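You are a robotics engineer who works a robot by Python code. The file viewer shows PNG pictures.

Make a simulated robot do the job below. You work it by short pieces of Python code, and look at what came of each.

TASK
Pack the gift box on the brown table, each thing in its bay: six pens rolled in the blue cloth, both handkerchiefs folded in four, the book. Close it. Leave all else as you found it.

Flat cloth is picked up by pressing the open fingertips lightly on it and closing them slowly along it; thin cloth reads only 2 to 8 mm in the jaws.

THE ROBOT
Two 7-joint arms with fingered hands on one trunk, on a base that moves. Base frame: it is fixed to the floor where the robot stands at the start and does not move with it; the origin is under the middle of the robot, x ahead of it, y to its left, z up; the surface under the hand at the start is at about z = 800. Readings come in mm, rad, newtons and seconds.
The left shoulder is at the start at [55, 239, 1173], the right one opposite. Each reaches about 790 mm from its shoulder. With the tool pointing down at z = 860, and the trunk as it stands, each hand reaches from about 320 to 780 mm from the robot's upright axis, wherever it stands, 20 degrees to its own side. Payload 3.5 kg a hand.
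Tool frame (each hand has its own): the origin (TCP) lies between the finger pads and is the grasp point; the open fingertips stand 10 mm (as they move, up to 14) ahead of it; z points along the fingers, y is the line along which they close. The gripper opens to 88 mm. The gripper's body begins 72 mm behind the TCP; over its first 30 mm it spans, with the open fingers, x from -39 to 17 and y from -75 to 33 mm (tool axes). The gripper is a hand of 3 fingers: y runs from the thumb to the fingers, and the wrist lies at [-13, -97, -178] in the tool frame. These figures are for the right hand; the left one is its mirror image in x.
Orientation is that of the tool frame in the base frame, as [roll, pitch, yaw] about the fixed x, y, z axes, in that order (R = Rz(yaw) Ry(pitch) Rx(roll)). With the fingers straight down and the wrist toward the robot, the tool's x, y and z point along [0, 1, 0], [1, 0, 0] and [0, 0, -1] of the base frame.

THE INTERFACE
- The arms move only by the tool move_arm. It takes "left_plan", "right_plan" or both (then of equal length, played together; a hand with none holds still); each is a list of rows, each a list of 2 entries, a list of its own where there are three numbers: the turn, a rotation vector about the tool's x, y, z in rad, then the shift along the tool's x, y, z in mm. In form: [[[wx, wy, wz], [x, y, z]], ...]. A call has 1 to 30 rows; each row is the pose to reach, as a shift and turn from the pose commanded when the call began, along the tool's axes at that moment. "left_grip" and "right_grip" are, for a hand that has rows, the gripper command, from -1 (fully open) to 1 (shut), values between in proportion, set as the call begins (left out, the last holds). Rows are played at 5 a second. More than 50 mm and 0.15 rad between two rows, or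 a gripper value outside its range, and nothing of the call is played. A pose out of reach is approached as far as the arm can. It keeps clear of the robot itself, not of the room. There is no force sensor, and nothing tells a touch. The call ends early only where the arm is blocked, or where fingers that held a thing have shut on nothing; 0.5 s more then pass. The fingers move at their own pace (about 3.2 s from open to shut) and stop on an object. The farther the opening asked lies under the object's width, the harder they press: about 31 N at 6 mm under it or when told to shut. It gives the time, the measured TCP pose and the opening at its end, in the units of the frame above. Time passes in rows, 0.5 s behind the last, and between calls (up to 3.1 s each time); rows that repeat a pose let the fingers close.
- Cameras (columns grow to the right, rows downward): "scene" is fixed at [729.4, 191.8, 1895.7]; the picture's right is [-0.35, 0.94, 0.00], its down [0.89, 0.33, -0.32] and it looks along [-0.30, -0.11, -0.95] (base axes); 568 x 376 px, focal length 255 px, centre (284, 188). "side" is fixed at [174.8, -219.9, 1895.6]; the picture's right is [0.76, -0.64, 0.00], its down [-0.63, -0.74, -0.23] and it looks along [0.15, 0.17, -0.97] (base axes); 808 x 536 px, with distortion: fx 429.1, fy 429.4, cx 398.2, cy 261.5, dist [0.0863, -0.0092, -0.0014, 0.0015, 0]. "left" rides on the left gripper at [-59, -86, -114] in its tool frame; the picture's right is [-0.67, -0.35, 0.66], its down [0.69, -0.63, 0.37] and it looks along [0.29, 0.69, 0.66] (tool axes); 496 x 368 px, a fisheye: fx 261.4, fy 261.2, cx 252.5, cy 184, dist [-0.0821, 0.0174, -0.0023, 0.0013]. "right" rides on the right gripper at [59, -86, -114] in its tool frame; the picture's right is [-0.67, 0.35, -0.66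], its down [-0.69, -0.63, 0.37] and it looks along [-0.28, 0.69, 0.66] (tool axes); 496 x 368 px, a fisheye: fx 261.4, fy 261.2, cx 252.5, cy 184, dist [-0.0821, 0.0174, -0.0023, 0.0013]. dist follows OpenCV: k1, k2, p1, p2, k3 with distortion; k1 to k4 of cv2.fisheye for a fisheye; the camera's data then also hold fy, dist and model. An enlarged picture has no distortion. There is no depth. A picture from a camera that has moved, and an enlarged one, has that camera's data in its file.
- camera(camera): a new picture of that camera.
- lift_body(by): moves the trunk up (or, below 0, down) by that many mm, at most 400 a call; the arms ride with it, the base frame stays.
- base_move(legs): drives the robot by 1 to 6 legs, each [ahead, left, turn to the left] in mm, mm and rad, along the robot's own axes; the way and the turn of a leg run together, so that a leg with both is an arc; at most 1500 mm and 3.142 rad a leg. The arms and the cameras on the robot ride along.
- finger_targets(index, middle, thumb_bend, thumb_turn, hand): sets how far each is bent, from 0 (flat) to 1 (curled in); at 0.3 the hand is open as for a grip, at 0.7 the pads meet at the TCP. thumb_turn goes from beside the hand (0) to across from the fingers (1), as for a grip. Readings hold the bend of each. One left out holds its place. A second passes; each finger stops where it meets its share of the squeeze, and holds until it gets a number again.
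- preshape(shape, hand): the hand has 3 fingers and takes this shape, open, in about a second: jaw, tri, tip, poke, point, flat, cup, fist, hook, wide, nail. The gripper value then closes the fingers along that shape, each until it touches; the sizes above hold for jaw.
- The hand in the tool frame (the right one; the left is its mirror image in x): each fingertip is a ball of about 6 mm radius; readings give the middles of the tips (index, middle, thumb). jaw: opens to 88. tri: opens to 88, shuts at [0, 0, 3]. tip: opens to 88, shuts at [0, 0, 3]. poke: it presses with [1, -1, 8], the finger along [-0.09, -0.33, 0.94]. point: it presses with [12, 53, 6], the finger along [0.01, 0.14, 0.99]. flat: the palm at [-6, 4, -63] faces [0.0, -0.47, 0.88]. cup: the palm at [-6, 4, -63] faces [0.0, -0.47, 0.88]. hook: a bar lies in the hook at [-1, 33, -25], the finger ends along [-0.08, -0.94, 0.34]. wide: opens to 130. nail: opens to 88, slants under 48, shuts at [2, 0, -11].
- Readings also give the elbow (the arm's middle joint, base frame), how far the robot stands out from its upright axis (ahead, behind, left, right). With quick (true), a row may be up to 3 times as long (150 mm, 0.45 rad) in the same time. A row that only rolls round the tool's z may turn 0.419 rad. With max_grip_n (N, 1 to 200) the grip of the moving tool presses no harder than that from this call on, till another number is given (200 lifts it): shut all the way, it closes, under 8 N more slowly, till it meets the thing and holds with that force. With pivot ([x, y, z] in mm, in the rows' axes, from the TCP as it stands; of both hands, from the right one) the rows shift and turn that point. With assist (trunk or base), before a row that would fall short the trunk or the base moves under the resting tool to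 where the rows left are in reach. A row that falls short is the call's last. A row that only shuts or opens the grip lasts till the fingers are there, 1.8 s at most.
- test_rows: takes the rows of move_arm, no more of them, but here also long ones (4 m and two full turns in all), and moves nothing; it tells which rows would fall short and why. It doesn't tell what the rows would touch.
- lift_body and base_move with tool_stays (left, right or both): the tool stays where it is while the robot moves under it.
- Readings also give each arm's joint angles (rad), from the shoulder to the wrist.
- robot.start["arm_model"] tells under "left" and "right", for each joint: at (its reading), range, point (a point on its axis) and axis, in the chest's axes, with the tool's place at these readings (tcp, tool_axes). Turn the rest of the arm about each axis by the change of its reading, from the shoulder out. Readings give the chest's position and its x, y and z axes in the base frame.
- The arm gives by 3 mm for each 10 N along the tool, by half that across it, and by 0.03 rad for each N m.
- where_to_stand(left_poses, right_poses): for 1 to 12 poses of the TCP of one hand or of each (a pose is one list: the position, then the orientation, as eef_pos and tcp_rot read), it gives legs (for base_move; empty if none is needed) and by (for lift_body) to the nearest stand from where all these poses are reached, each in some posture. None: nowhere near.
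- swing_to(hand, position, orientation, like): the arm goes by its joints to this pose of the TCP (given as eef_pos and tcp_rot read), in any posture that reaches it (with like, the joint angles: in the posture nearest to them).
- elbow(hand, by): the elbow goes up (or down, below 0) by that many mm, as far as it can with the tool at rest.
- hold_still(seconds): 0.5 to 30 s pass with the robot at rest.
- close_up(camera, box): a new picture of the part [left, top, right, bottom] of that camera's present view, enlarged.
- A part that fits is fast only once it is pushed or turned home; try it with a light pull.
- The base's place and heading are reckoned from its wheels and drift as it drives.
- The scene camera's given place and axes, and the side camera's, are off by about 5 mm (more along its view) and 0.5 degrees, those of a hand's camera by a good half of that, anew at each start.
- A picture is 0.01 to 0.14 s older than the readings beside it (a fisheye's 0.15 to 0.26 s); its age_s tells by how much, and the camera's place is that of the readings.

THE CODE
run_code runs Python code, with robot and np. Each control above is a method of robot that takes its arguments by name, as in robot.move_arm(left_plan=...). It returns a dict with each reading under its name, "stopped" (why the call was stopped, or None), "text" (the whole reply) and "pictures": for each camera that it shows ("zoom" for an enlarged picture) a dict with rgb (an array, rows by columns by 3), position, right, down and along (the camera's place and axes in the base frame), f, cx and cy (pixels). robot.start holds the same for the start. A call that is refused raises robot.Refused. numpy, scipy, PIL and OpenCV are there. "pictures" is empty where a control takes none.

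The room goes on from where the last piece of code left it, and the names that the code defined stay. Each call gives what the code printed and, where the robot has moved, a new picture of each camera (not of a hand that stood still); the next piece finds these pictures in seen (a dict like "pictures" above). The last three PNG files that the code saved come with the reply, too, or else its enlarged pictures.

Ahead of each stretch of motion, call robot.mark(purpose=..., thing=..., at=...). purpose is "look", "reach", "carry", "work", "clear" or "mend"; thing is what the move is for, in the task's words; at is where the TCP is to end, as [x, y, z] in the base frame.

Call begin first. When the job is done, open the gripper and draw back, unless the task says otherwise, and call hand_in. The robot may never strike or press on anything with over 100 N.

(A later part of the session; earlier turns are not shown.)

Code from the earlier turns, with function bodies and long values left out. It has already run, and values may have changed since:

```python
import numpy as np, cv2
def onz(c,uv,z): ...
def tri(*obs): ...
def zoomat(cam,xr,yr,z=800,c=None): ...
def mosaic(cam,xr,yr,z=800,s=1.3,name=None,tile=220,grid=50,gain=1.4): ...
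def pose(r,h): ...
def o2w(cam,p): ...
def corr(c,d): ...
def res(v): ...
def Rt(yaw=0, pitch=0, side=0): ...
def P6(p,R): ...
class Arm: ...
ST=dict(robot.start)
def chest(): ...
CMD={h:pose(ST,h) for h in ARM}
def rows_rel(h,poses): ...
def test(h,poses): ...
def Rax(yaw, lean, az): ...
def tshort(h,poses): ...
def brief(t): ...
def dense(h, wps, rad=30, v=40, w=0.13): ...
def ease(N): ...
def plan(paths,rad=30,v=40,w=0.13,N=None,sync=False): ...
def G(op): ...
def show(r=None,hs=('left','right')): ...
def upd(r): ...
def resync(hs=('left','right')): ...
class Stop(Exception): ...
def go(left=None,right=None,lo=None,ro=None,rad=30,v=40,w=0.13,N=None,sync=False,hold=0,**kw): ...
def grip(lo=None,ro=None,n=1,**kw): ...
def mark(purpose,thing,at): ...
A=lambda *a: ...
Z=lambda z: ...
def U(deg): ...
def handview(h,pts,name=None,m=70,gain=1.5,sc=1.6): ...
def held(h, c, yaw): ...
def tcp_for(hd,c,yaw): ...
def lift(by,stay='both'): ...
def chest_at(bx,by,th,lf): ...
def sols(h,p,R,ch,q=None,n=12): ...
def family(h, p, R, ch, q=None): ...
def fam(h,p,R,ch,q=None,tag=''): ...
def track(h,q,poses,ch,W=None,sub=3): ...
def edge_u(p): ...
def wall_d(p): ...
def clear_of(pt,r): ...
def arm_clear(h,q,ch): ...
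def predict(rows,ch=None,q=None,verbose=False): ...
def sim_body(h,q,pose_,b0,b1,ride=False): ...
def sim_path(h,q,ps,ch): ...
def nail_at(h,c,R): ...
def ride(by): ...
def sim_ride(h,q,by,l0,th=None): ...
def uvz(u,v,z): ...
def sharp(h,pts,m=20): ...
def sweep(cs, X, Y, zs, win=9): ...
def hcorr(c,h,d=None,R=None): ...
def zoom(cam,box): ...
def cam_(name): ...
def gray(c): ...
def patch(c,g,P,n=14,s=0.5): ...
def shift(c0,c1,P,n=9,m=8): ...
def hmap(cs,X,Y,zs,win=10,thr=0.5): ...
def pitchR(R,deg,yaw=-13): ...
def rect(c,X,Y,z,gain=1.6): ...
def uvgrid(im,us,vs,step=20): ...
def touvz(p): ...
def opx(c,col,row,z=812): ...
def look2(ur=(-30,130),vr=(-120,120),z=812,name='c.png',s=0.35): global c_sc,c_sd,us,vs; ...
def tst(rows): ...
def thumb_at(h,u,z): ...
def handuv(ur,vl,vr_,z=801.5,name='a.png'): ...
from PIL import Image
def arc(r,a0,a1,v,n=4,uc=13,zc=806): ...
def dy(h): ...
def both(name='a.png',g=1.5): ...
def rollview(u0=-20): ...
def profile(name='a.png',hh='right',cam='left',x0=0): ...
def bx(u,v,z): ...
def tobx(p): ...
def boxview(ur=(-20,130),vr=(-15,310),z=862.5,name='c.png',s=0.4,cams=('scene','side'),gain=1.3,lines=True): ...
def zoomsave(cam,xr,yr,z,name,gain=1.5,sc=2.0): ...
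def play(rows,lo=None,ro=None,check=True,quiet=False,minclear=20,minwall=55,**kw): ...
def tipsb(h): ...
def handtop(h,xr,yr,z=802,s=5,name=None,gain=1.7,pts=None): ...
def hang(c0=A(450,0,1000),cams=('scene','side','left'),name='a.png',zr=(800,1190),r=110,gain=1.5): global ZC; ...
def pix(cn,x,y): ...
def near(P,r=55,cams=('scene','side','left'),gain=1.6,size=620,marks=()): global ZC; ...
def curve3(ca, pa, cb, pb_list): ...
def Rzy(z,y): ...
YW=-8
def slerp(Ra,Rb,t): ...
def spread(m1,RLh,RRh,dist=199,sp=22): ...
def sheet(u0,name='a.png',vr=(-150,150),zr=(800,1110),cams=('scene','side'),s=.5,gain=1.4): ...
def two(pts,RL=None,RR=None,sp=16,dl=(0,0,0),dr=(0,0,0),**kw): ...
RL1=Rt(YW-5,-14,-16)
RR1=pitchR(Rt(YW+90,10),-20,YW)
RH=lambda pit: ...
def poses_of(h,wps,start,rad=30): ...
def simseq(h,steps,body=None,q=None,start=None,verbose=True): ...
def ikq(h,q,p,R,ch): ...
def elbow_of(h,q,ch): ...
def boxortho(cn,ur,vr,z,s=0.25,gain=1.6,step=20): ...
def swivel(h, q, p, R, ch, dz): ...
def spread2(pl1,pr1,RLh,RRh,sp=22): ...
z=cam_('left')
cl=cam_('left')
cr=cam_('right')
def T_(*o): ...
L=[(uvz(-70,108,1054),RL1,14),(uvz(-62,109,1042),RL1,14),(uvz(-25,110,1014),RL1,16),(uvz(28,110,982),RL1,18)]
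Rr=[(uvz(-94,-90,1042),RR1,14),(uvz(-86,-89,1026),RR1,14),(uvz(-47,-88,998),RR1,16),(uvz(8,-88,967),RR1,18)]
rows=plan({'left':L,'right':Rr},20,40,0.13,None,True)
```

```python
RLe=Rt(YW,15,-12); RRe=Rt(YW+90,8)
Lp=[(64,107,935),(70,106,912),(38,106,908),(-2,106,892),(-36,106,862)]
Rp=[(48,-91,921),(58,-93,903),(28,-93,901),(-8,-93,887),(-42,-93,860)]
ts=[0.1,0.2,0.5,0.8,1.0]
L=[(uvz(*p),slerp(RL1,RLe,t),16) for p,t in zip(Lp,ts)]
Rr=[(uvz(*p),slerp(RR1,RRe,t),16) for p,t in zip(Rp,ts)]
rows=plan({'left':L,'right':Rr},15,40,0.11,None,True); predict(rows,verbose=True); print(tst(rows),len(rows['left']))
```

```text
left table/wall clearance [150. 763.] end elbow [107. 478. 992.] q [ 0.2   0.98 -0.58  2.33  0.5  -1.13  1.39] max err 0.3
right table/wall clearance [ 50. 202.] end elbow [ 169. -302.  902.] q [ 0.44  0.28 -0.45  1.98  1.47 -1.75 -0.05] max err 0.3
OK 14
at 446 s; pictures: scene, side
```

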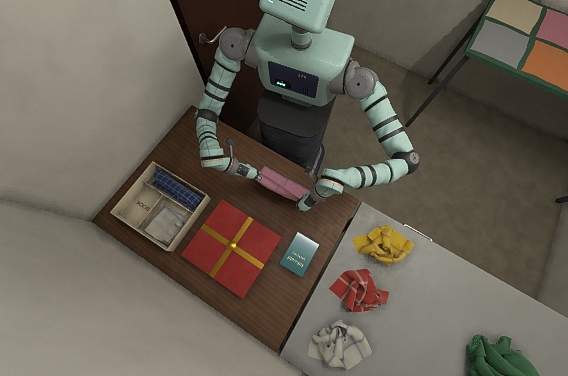

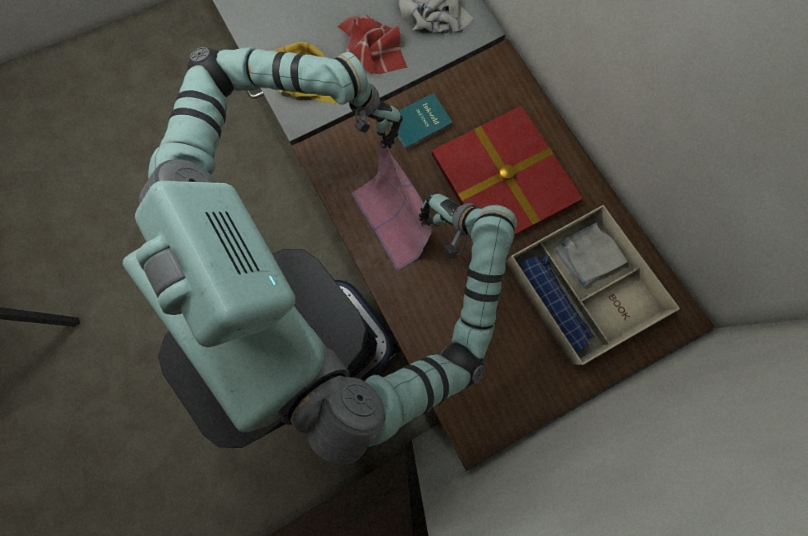

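```python
fin={'left':[(uvz(-58,106,835),Rt(YW+1,19,-11),16),(uvz(-71,106,815),Rt(YW+2,22,-10),16)],'right':[(uvz(-68,-93,833),RRe,16),(uvz(-82,-93,813.5),RRe,16)]}
rows2=plan({'left':L+fin['left'],'right':Rr+fin['right']},15,40,0.11,None,True); predict(rows2,verbose=True)
```

```text
left table/wall clearance [100. 749.] end elbow [ 35. 458. 961.] q [-0.05  0.86 -0.61  2.3   0.01 -0.94  1.39] max err 0.4
right table/wall clearance [ 47. 196.] end elbow [ 116. -297.  883.] q [ 0.26  0.25 -0.5   2.01  1.33 -1.66 -0.18] max err 0.3
at 446 s; pictures: none, as the robot has not moved
```

```python
mark('work','pink handkerchief',uvz(-42,-93,860))
play(rows)
print(dy('left'),dy('right'))
look2((-130,90),(-170,160),803,s=0.45)
both('a.png')
```

```text
left p [409.1 179.8 862. ] err [-0.  -0.2  0. ] rot 0.007 open 0.0 elbow [104.0, 476.0, 990.0] q [0.19, 0.97, -0.57, 2.33, 0.51, -1.12, 1.36] 
    tips [[412.3, 172.7, 860.2], [412.4, 187.3, 856.5], [405.5, 179.1, 857.3]]
right p [375.8 -15.7 859.4] err [ 0.3  0.5 -0.6] rot 0.004 open 0.0 elbow [168.0, -303.0, 901.0] q [0.43, 0.28, -0.46, 1.98, 1.47, -1.74, -0.06] 
    tips [[370.3, -12.0, 857.2], [384.5, -16.4, 855.4], [375.1, -21.8, 855.5]]
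t 449.2 stopped None chest [4.7, 0.4, 1177.3]
(np.float64(6.8), np.float64(14.7)) (np.float64(7.8), np.float64(14.7))
at 449 s; pictures: scene, right, left, side, c.png, a.png
```

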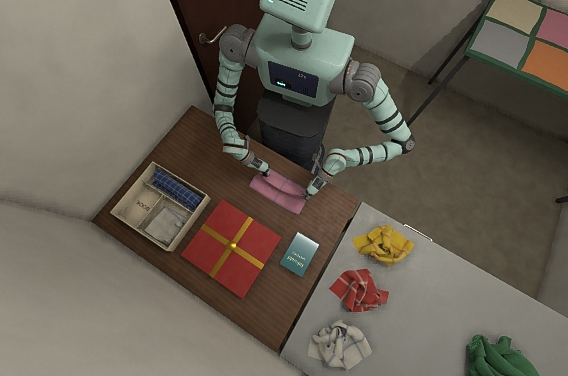

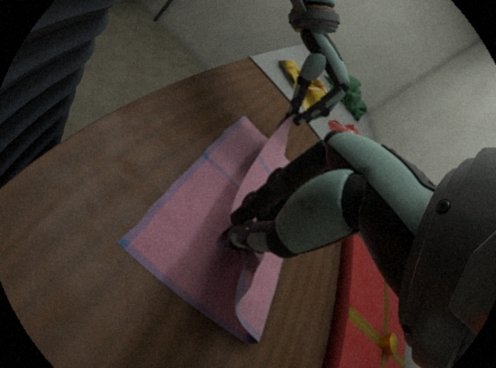

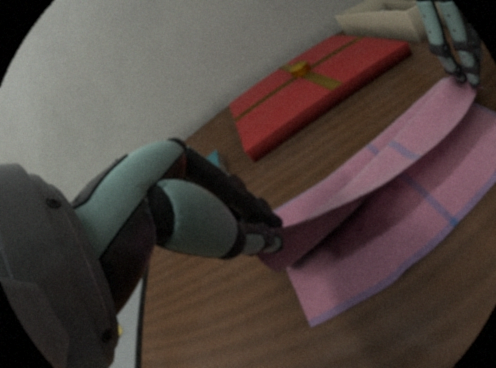

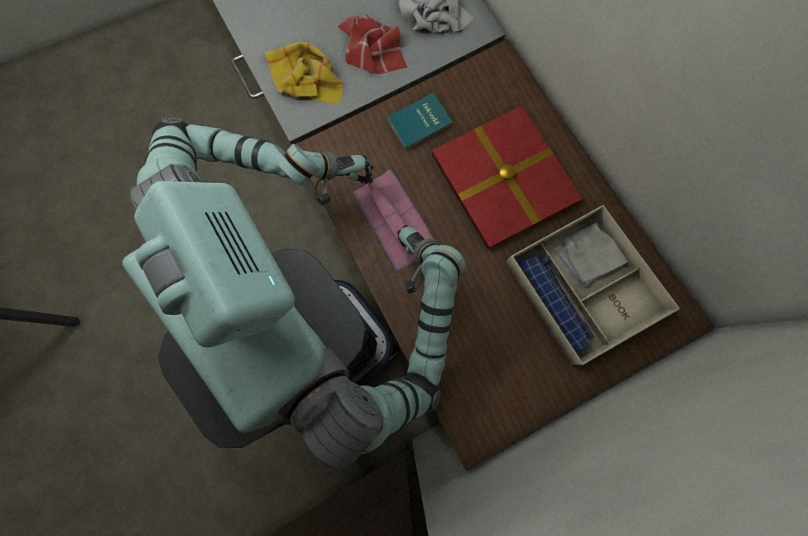

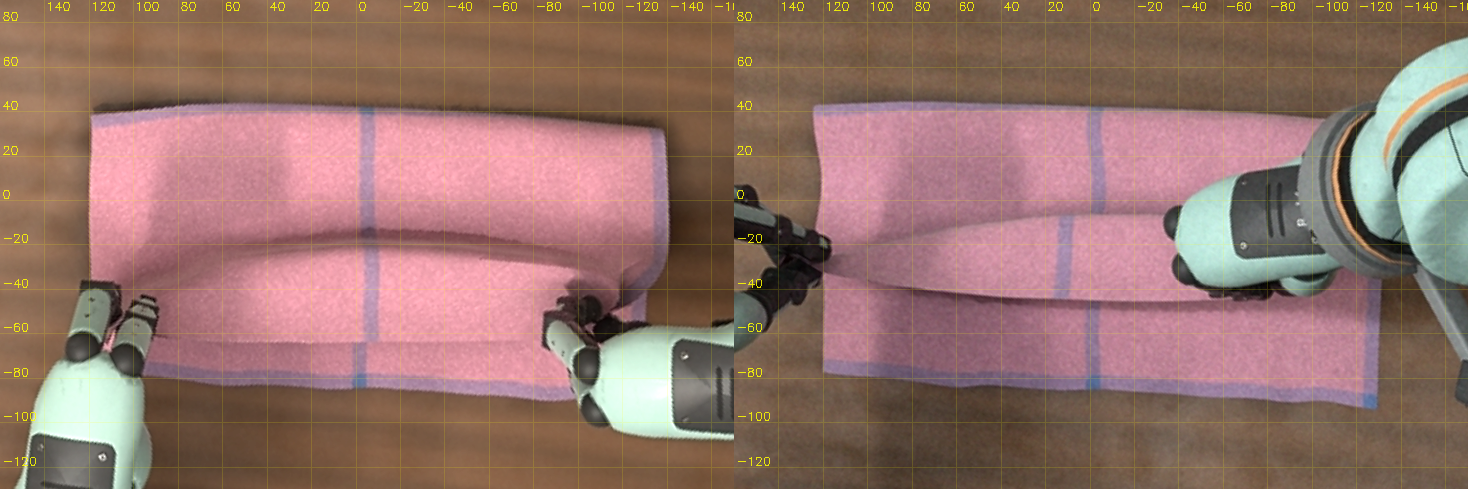

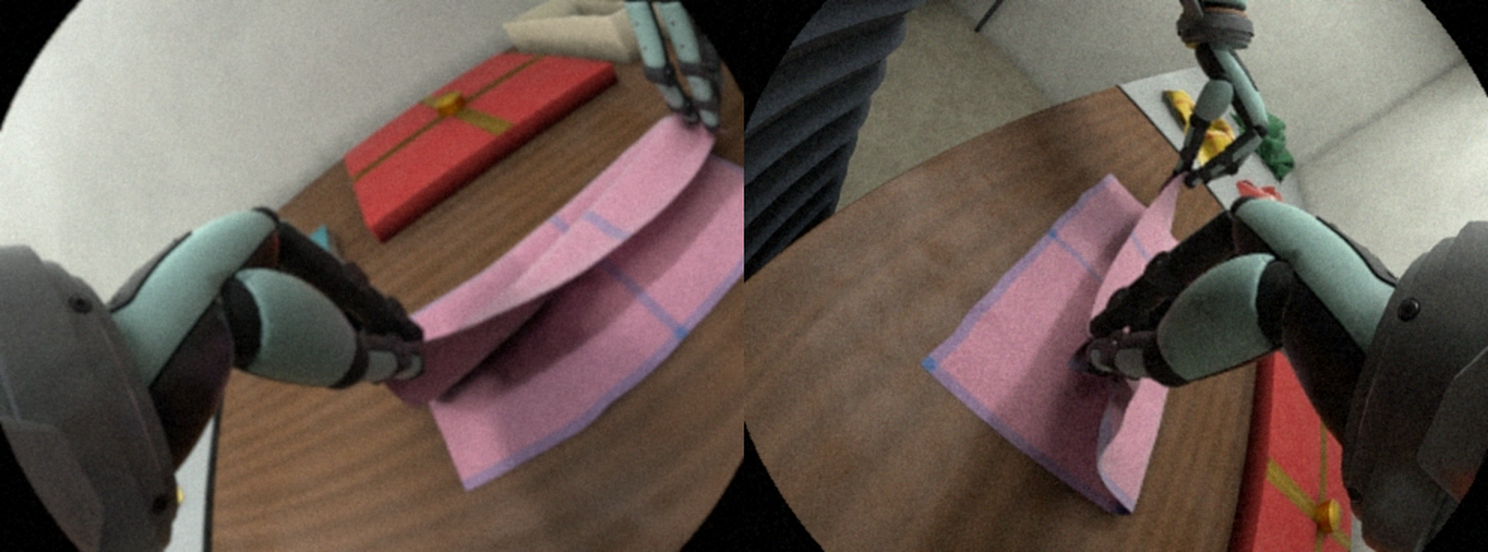

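```python
fin={'left':[(uvz(-57,105.5,837),Rt(YW+1,19,-11),16),(uvz(-68,105,815),Rt(YW+2,22,-10),12)],'right':[(uvz(-68,-94.5,835),RRe,16),(uvz(-81,-96,813.5),RRe,12)]}
mark('work','pink handkerchief',uvz(-81,-96,813.5))
go(left=fin['left'],right=fin['right'],sync=True,rad=15)
print(dy('left'),dy('right'))
look2((-130,90),(-170,160),803,s=0.45)
both('a.png')
```

```text
left p [376.7 182.7 815.3] err [-0.6 -0.7  0.3] rot 0.007 open 0.0 elbow [33.0, 454.0, 958.0] q [-0.06, 0.84, -0.6, 2.29, 0.02, -0.92, 1.36] 
    tips [[380.4, 175.8, 813.8], [380.3, 190.4, 810.4], [373.7, 182.0, 810.2]]
right p [336.3 -13.9 813.3] err [-0.1 -0.1 -0.2] rot 0.005 open 0.0 elbow [114.0, -301.0, 883.0] q [0.26, 0.26, -0.5, 2.01, 1.33, -1.65, -0.19] 
    tips [[330.8, -10.2, 811.1], [345.0, -14.6, 809.4], [335.6, -20.0, 809.4]]
t 450.8 stopped None chest [4.3, 0.4, 1177.4]
(np.float64(6.8), np.float64(14.7)) (np.float64(7.8), np.float64(14.7))
at 451 s; pictures: scene, right, left, side, c.png, a.png
```

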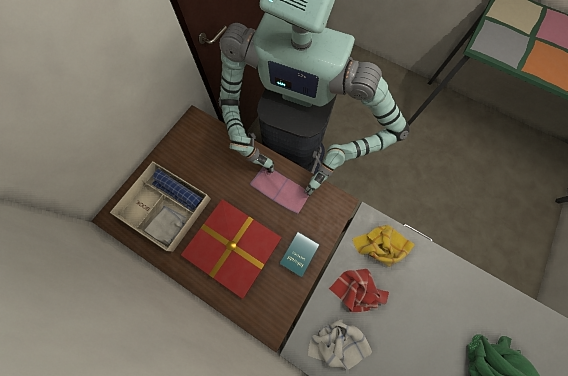

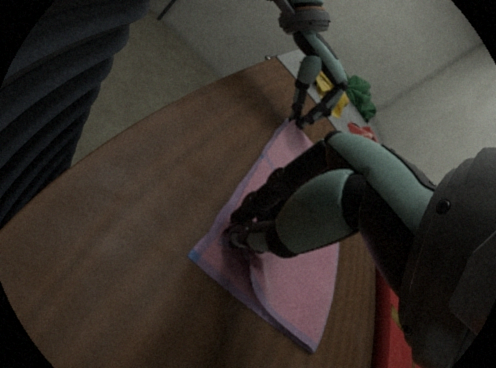

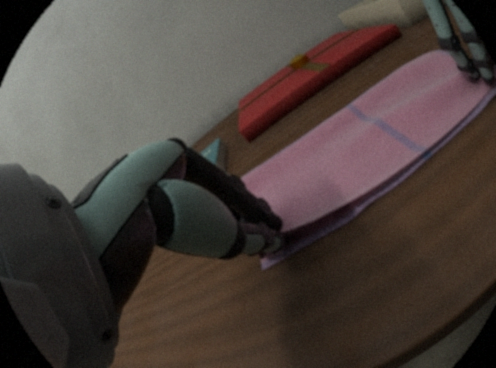

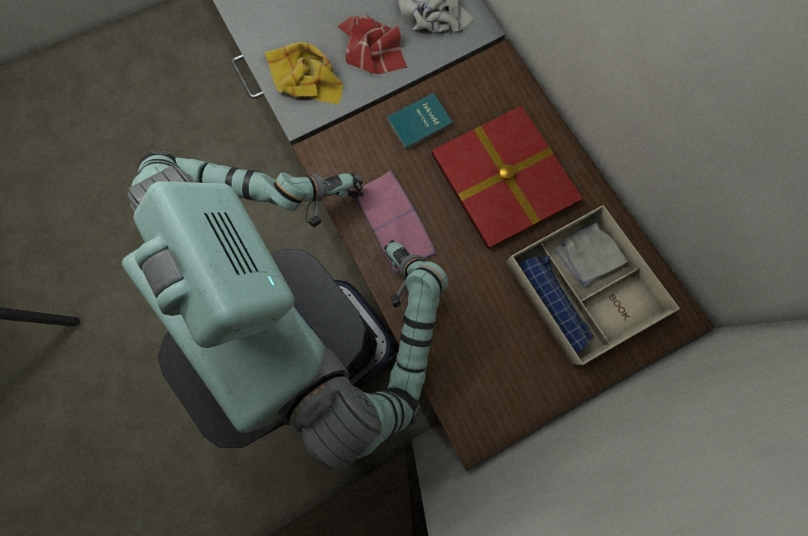

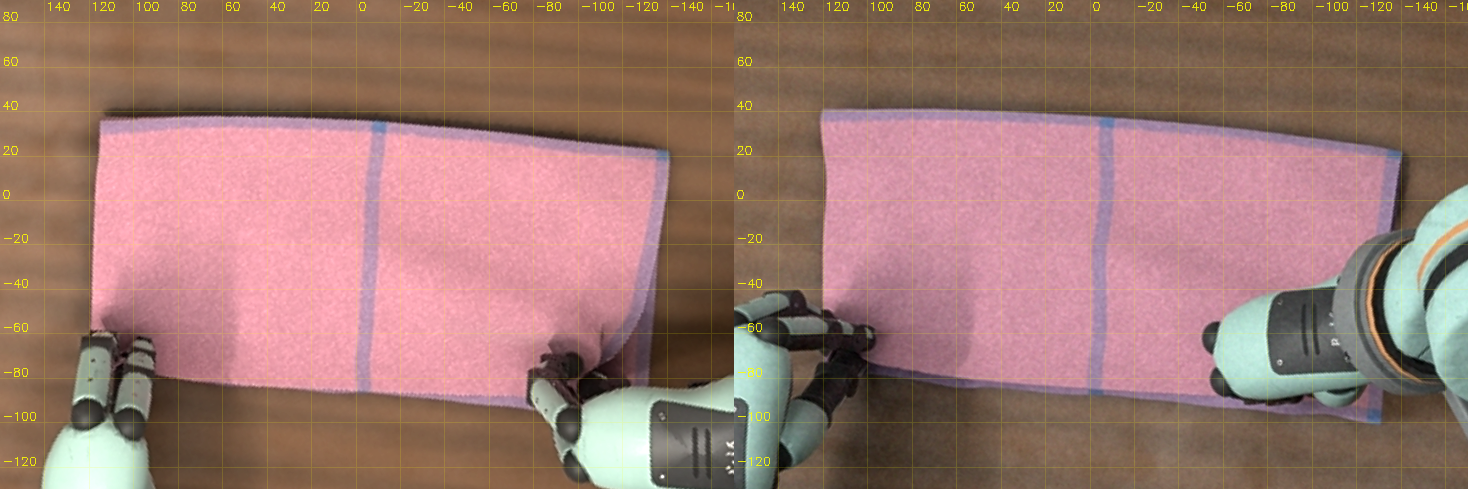

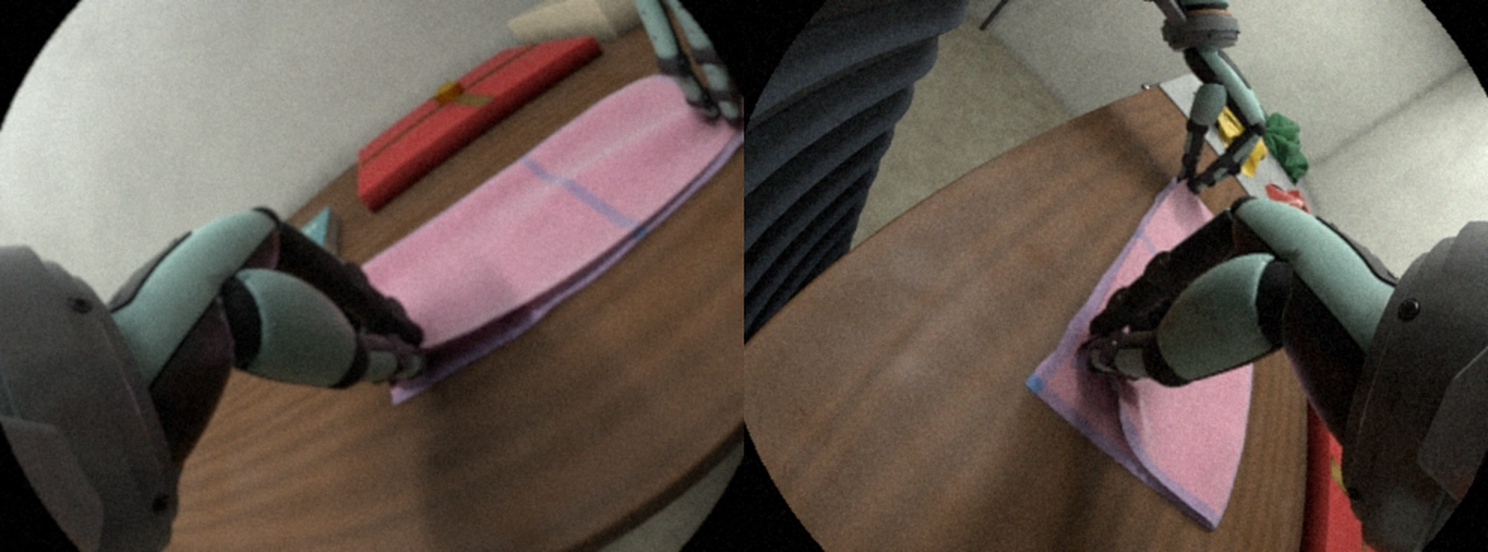

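```python
mark('clear','pink handkerchief',A(450,300,950))
grip(lo=15,ro=28,n=1,quiet=True)
pl,Rl=CMD['left']; pr,Rr_=CMD['right']
go(left=[(pl+A(-2,4,30),None,14),(A(450,300,950),Rt(-10,15))],right=[(pr+Z(30),None,14),(uvz(-60,-70,880),Rt(86,2))])
print(dy('left'),dy('right'))
look2((-130,90),(-170,160),805,s=0.45)
```

```text
left p [450.5 299.8 949.9] err [ 0.5 -0.2 -0.1] rot 0.007 open 15.6 elbow [106.0, 533.0, 1125.0] q [0.22, 1.44, -0.33, 2.31, 0.86, -0.98, 1.25] 
    tips [[463.3, 293.1, 950.9], [464.8, 306.5, 950.5], [437.7, 302.4, 944.6]]
right p [361.2   8.9 879.9] err [ 0.4 -0.1 -0.1] rot 0.003 open 29.2 elbow [202.0, -288.0, 915.0] q [0.56, 0.26, -0.56, 2.0, 1.51, -1.89, 0.14] 
    tips [[357.0, 29.8, 877.2], [371.5, 28.8, 877.2], [359.3, -12.5, 875.7]]
t 454.4 stopped None chest [4.6, 0.6, 1177.3]
(np.float64(27.1), np.float64(13.4)) (np.float64(42.0), np.float64(14.6))
at 454 s; pictures: scene, right, left, side, c.png
```

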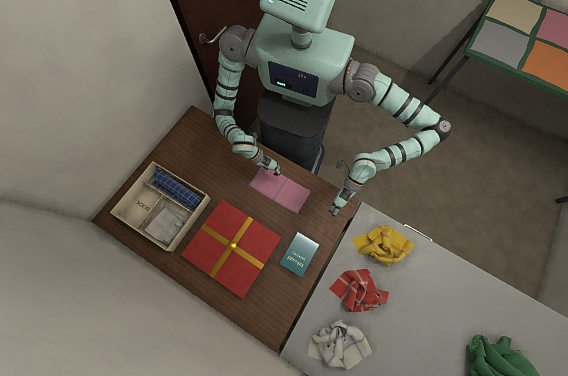

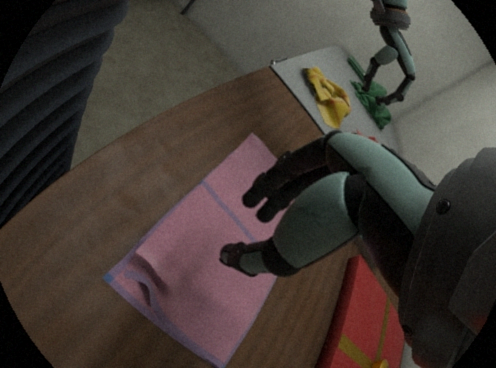

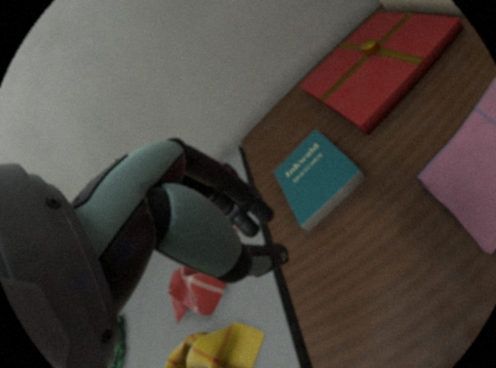

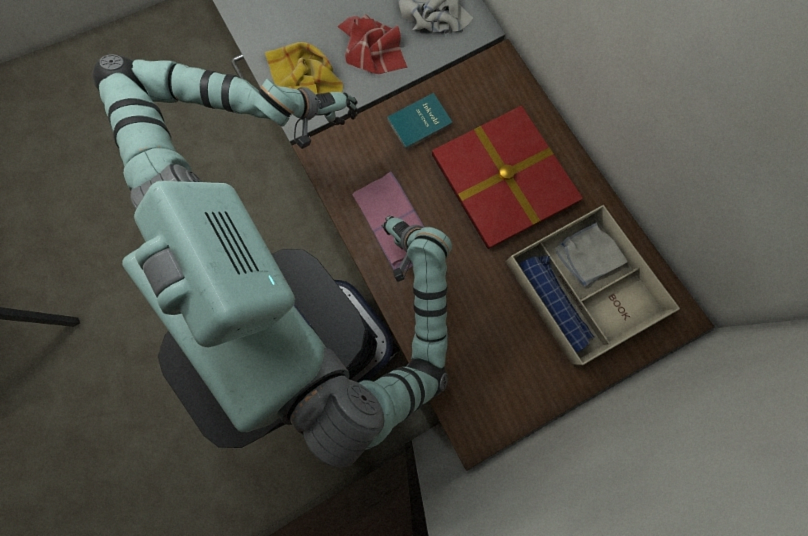

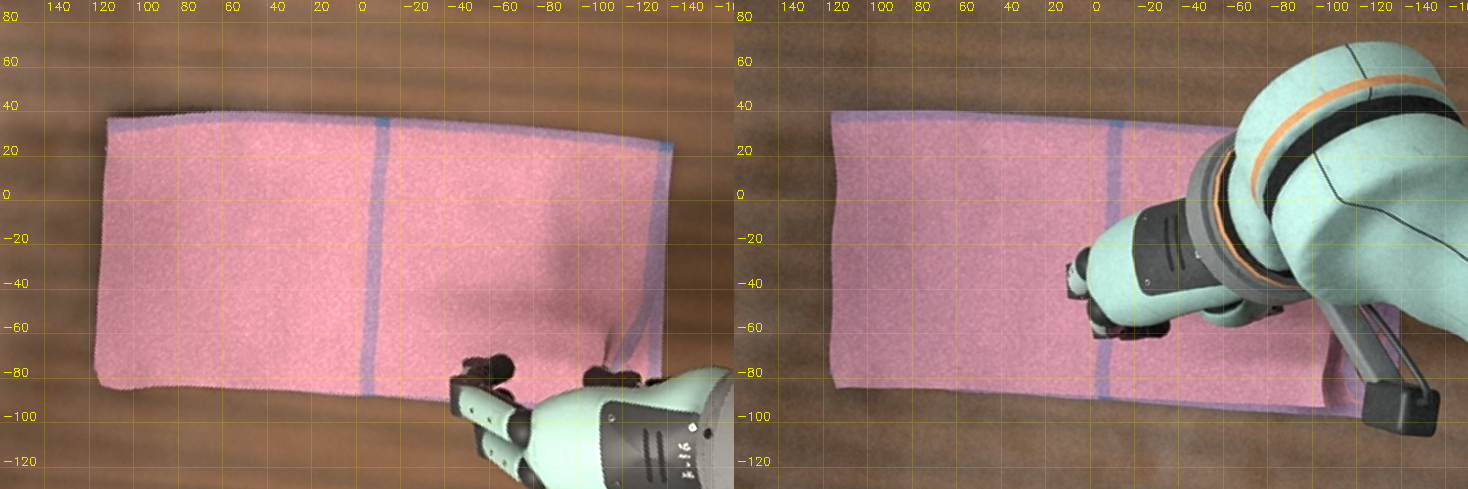

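```python
z=zoom('right',[80,200,260,368]); Image.fromarray(np.clip(z['rgb']*1.7,0,255).astype(np.uint8)).save('a.png')
boxview((80,280),(-10,190),810)
```

```text
at 454 s; pictures: a.png, c.png
```

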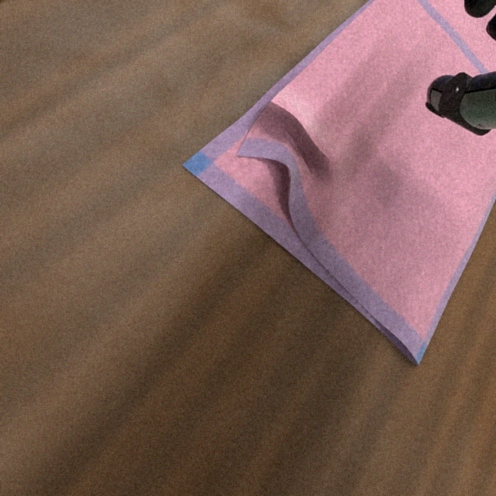

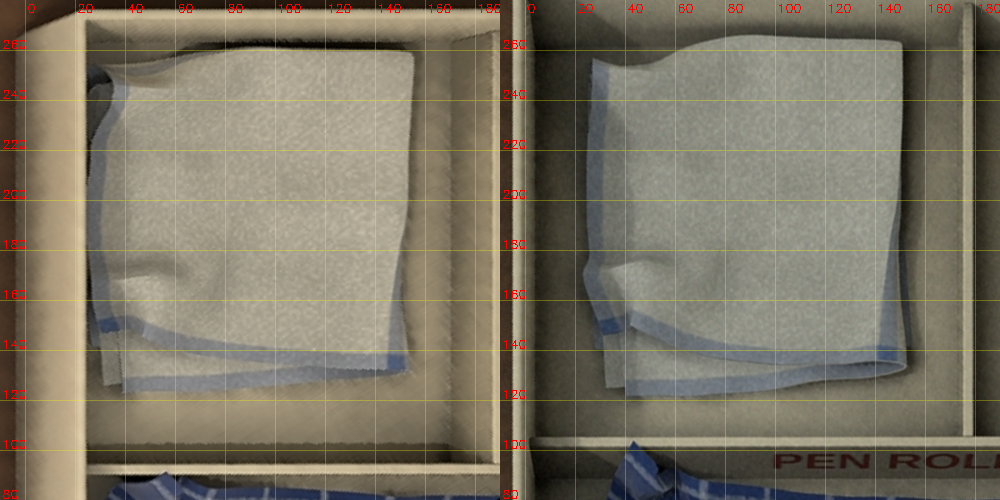

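```python
Rp=Rt(78.7,-0.5); P=uvz(-26,-12,808)
mark('reach','pink handkerchief',P)
go(right=[(P+Z(28),Rp,24),(P,Rp,9)],ro=38,rad=14,max_grip_n=8)
z=zoom('right',[130,110,350,330]); Image.fromarray(np.clip(z['rgb']*1.7,0,255).astype(np.uint8)).save('a.png')
```

```text
right p [402.5  62.4 810.3] err [-0.1  0.7  2.3] rot 0.006 open 37.8 elbow [228.0, -261.0, 929.0] q [0.67, 0.2, -0.75, 1.65, 1.22, -1.5, 0.05] 
    tips [[401.5, 87.7, 807.6], [415.5, 84.1, 807.2], [397.3, 37.0, 807.8]]
t 456.4 stopped None chest [3.8, 0.6, 1177.9]
at 456 s; pictures: scene, right, side, a.png
```

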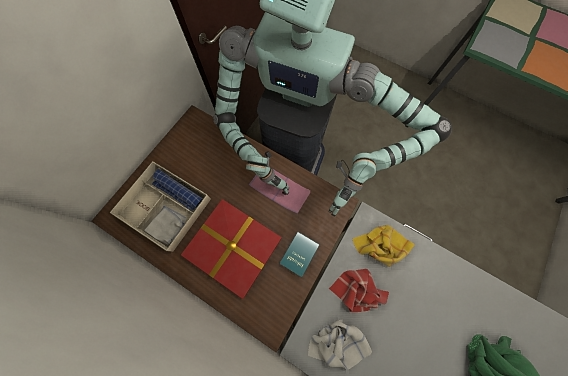

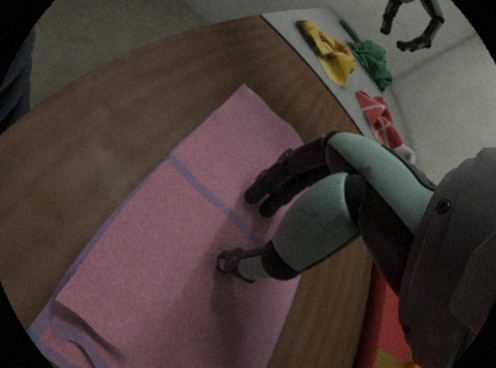

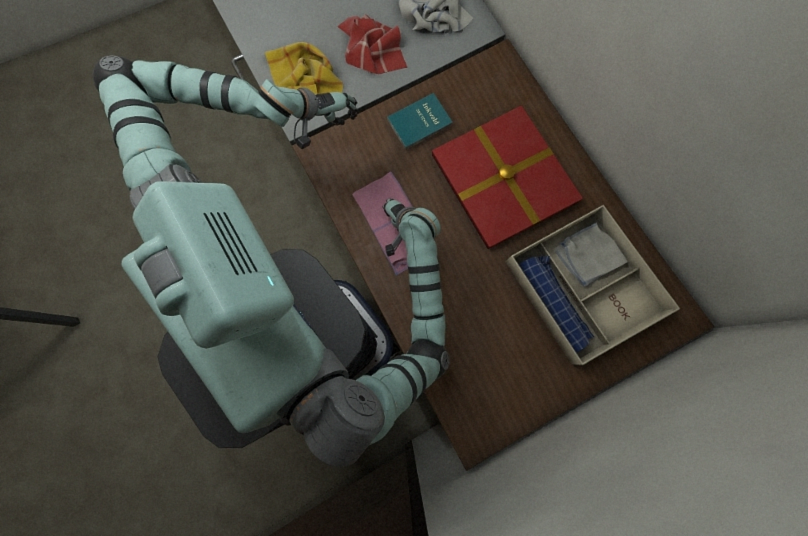

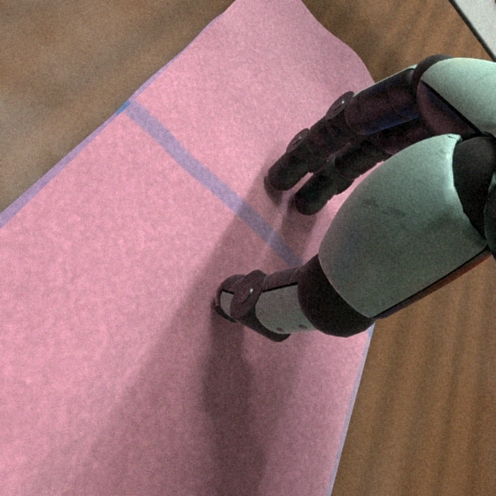

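```python
mark('work','pink handkerchief',P)
play({'right':[(P-Z(0.6),Rp)]*9},ro=0,check=False,max_grip_n=8)
print(dy('right'))
z=zoom('right',[130,110,350,330]); Image.fromarray(np.clip(z['rgb']*1.7,0,255).astype(np.uint8)).save('a.png')
look2((-130,90),(-170,160),805,s=0.45)
```

```text
right p [402.6  62.9 811.5] err [0.  1.2 4.1] rot 0.004 open 0.0 elbow [229.0, -261.0, 930.0] q [0.68, 0.2, -0.75, 1.65, 1.22, -1.5, 0.05] 
    tips [[399.0, 65.6, 808.5], [412.2, 64.1, 807.3], [400.4, 52.7, 808.1]]
t 460.1 stopped None chest [3.6, 0.7, 1177.8]
(np.float64(13.0), np.float64(13.3))
at 460 s; pictures: scene, right, side, a.png, c.png
```

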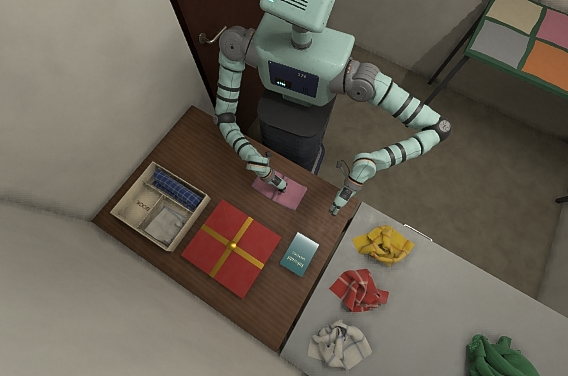

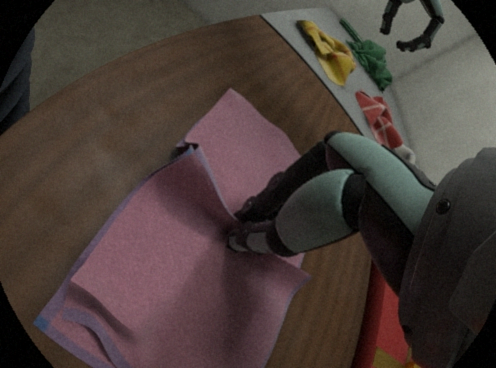

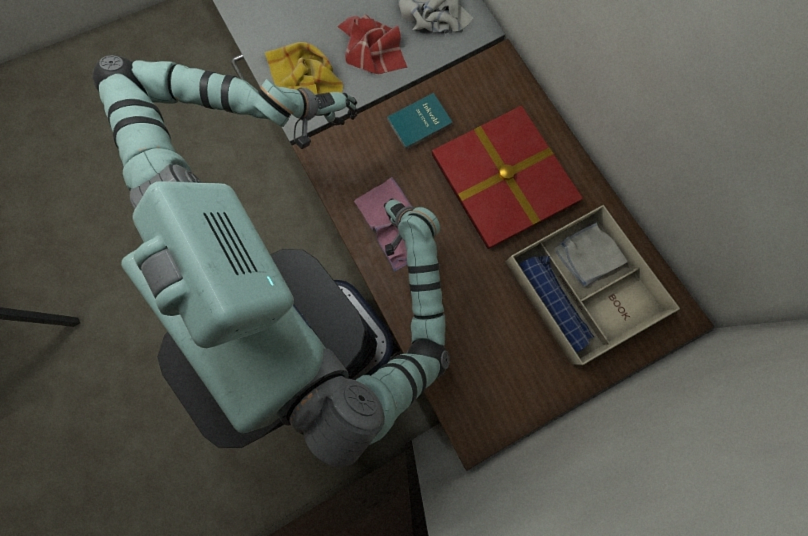

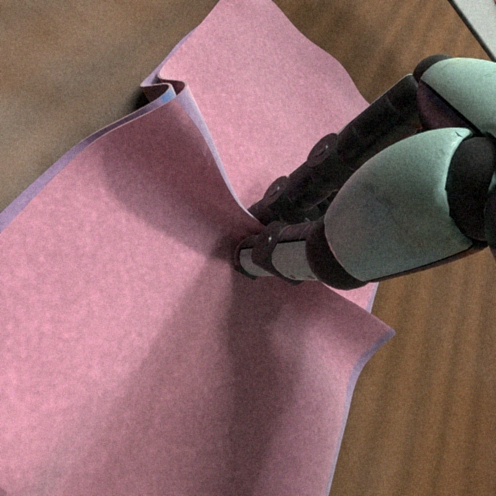

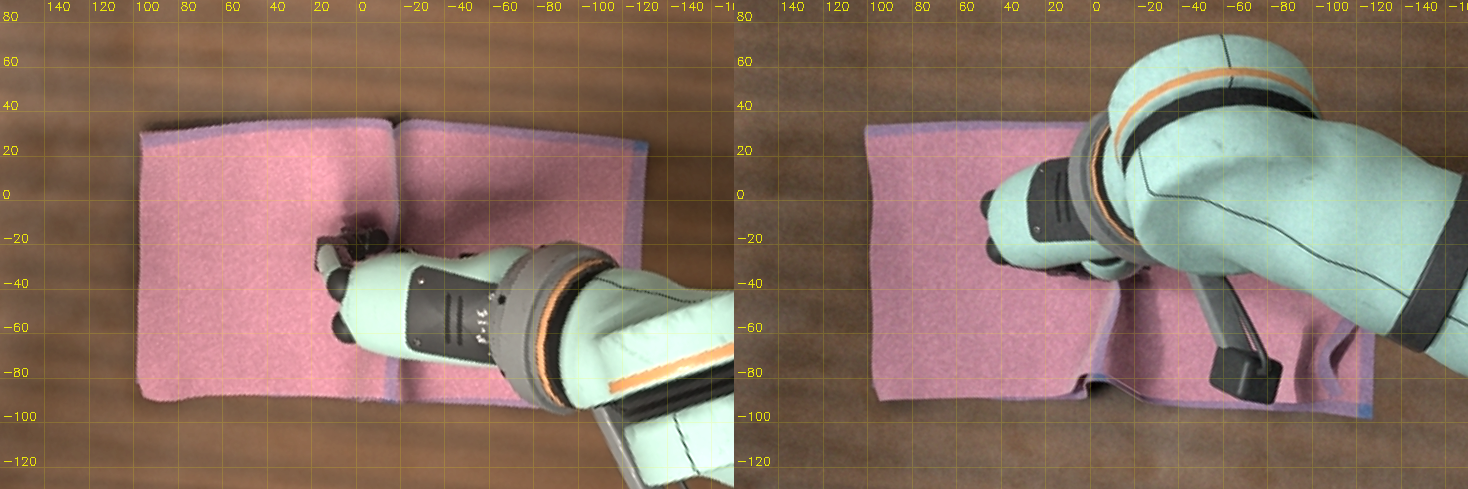

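```python
mark('work','pink handkerchief',P+Z(150))
go(right=[(P+Z(40),Rp,14),(P+A(10,-10,150),Rt(70,0),26)])
print(dy('right'))
near(pose(ST,'right')[0]-Z(55),r=95,cams=('scene','side','left'),size=560)
```

```text
right p [412.8  52.1 957.7] err [ 0.2  0.4 -0.3] rot 0.004 open 0.0 elbow [290.0, -269.0, 988.0] q [0.92, 0.28, -0.66, 1.9, 1.48, -1.86, 0.61] 
    tips [[409.6, 55.4, 954.7], [422.5, 51.8, 953.5], [409.0, 42.4, 954.2]]
t 462.4 stopped None chest [4.8, 0.9, 1177.5]
(np.float64(13.0), np.float64(13.3))
at 464 s; pictures: scene, right, side, a.png, b.png, c.png
```

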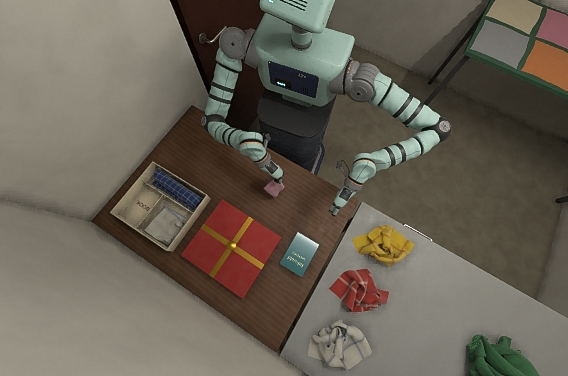

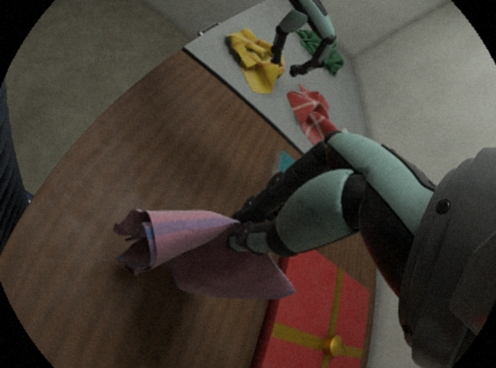

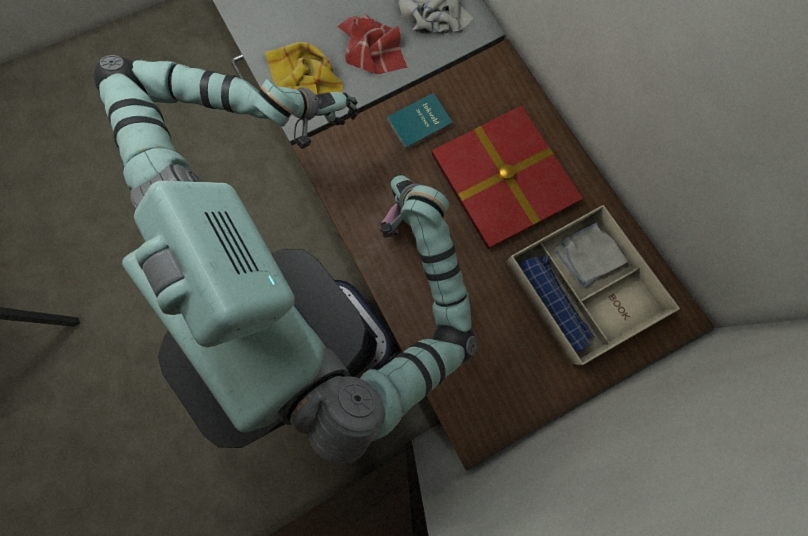

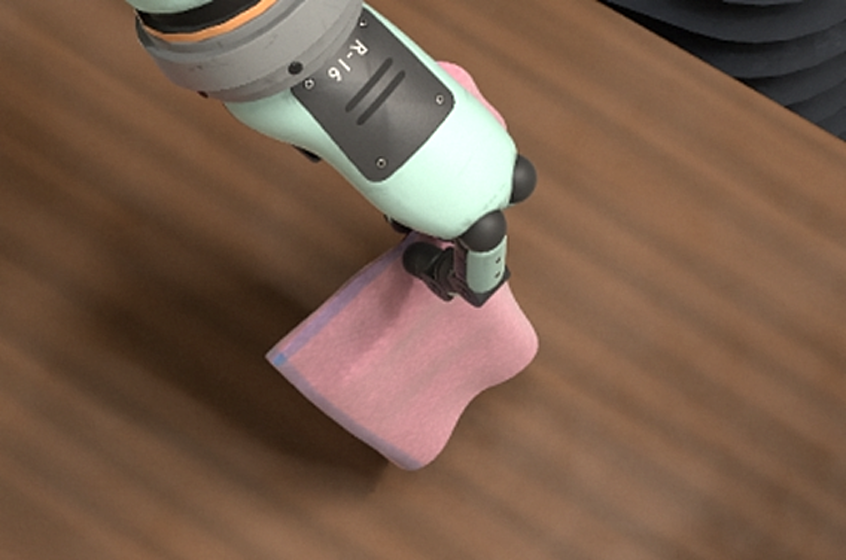

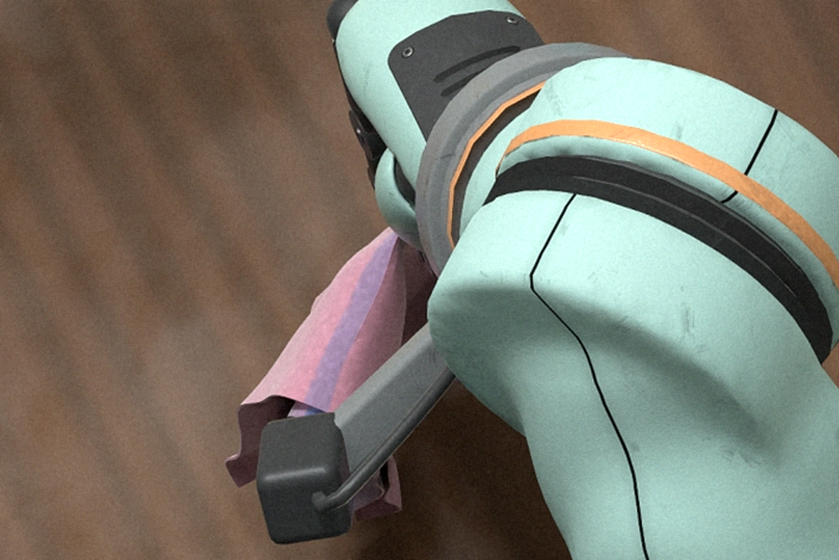

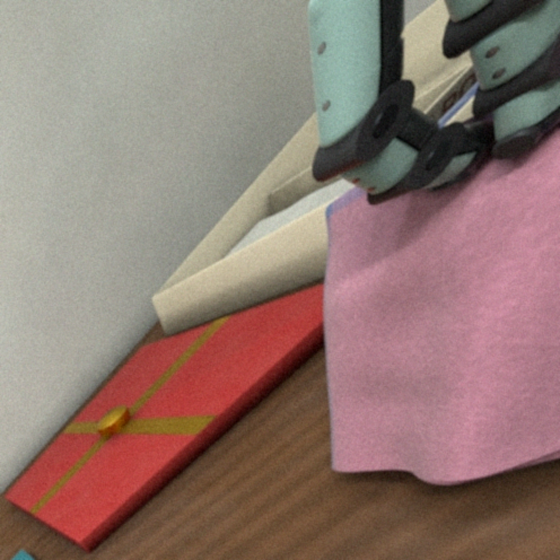

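```python
z=zoom('right',[90,140,320,368]); Image.fromarray(np.clip(z['rgb']*1.9,0,255).astype(np.uint8)).resize((800,800),Image.LANCZOS).save('a.png')
z=cam_('left'); Image.fromarray(np.clip(z['rgb']*1.8,0,255).astype(np.uint8)).resize((1240,920),Image.LANCZOS).save('b.png')
```

```text
at 465 s; pictures: a.png, b.png
```

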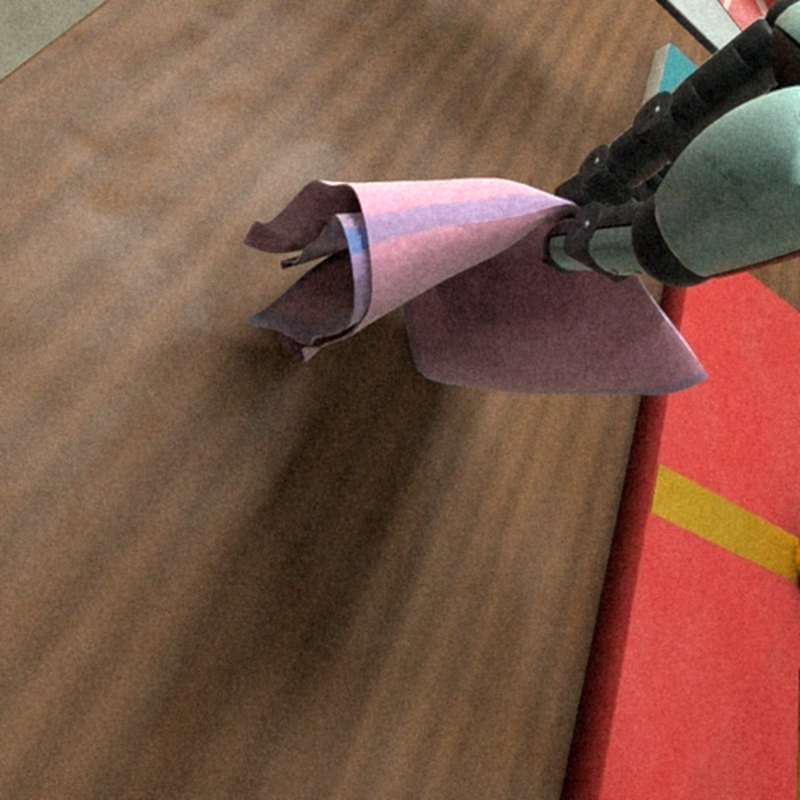

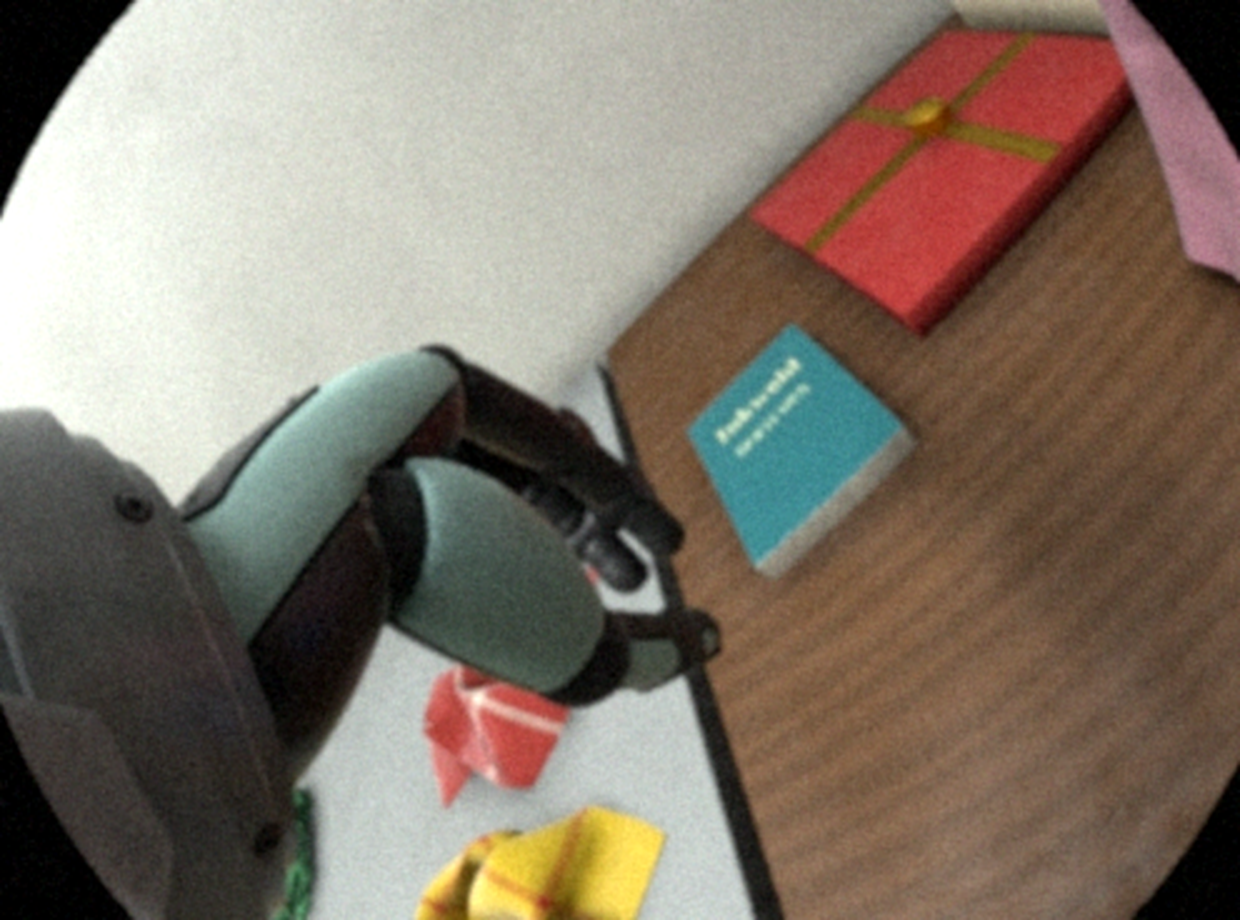

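```python
lay=[(bx(104,86,957),RH(0)),(bx(123,86,930),RH(1)),(bx(172,86,888),RH(5)),(bx(206,87,859),RH(8)),(bx(225,88,842),RH(10))]
print(simseq('right',[('path',[(A(500,-120,1020),Rt(30,0)),(bx(72,88,1025),RH(0))]),('ride',(0,0,0,-60)),('path',lay)]))
```

```text
right path clear [135. 119.] err 0.2 q [ 0.96  0.78 -0.29  1.56  1.27 -1.96  1.24] elbow [ 285. -408. 1065.] p [ 611. -305. 1025.]
right ride clear [141. 110.] err 0.0 q [ 0.98  0.84 -0.24  1.68  1.35 -2.05  1.33] elbow [ 298. -420.  994.] p [ 611. -305.  965.]
right path clear [134. 113.] err 0.3 q [ 1.18  0.6  -0.42  0.77  0.78 -1.02  0.69] elbow [ 348. -341.  999.] p [ 761. -333.  842.]
(array([ 1.175,  0.598, -0.421,  0.774,  0.777, -1.021,  0.693]), (array([ 761.018, -332.871,  842.   ]), array([[ 0.181,  0.969,  0.171],
       [ 0.984, -0.178, -0.031],
       [-0.   ,  0.174, -0.985]])), [np.float64(1.6), np.float64(-1.4), np.float64(-0.5729577951308232), np.float64(-60.0)])
at 465 s; pictures: none, as the robot has not moved
```

```python
mark('carry','pink handkerchief',bx(225,88,842))
go(right=[(A(500,-120,1020),Rt(30,0)),(bx(72,88,1025),RH(0))],v=34,w=0.12,rad=80)
r=upd(robot.lift_body(by=-60,tool_stays='left')); show(r); resync(); LF=-60
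print(dy('right'),tobx(CMD['right'][0]))
near(pose(ST,'right')[0]-Z(55),r=95,cams=('scene','side'),size=560)
z=zoom('right',[90,140,320,368]); Image.fromarray(np.clip(z['rgb']*1.9,0,255).astype(np.uint8)).resize((700,700),Image.LANCZOS).save('c.png')
```

```text
right p [ 611.4 -305.3 1025.3] err [ 0.9 -0.   0.3] rot 0.004 open 0.0 elbow [282.0, -407.0, 1066.0] q [0.97, 0.78, -0.3, 1.55, 1.26, -1.94, 1.23] 
    tips [[613.3, -300.3, 1022.9], [613.1, -314.5, 1020.3], [601.7, -304.4, 1020.8]]
t 468.0 stopped None chest [5.0, 0.2, 1177.4]
left p [450.4 298.9 950.3] err [ 0.4 -1.1  0.3] rot 0.005 open 15.6 elbow [114.0, 534.0, 1155.0] q [0.06, 1.75, 0.02, 2.42, 1.02, -0.9, 1.38] 
    tips [[463.3, 292.2, 951.2], [464.7, 305.6, 950.9], [437.6, 301.5, 945.0]]
right p [ 610.7 -304.9  965.8] err [  0.2   0.4 -59.2] rot 0.003 open 0.0 elbow [288.0, -443.0, 1031.0] q [1.05, 0.98, -0.44, 1.67, 1.4, -1.87, 1.35] 
    tips [[612.6, -299.9, 963.4], [612.4, -314.0, 960.8], [601.0, -303.9, 961.3]]
t 469.6 stopped None chest [27.2, -0.1, 1113.7]
(np.float64(11.8), np.float64(14.0)) [ 72.102  87.624 965.8  ]
at 470 s; pictures: scene, right, side, a.png, b.png, c.png
```

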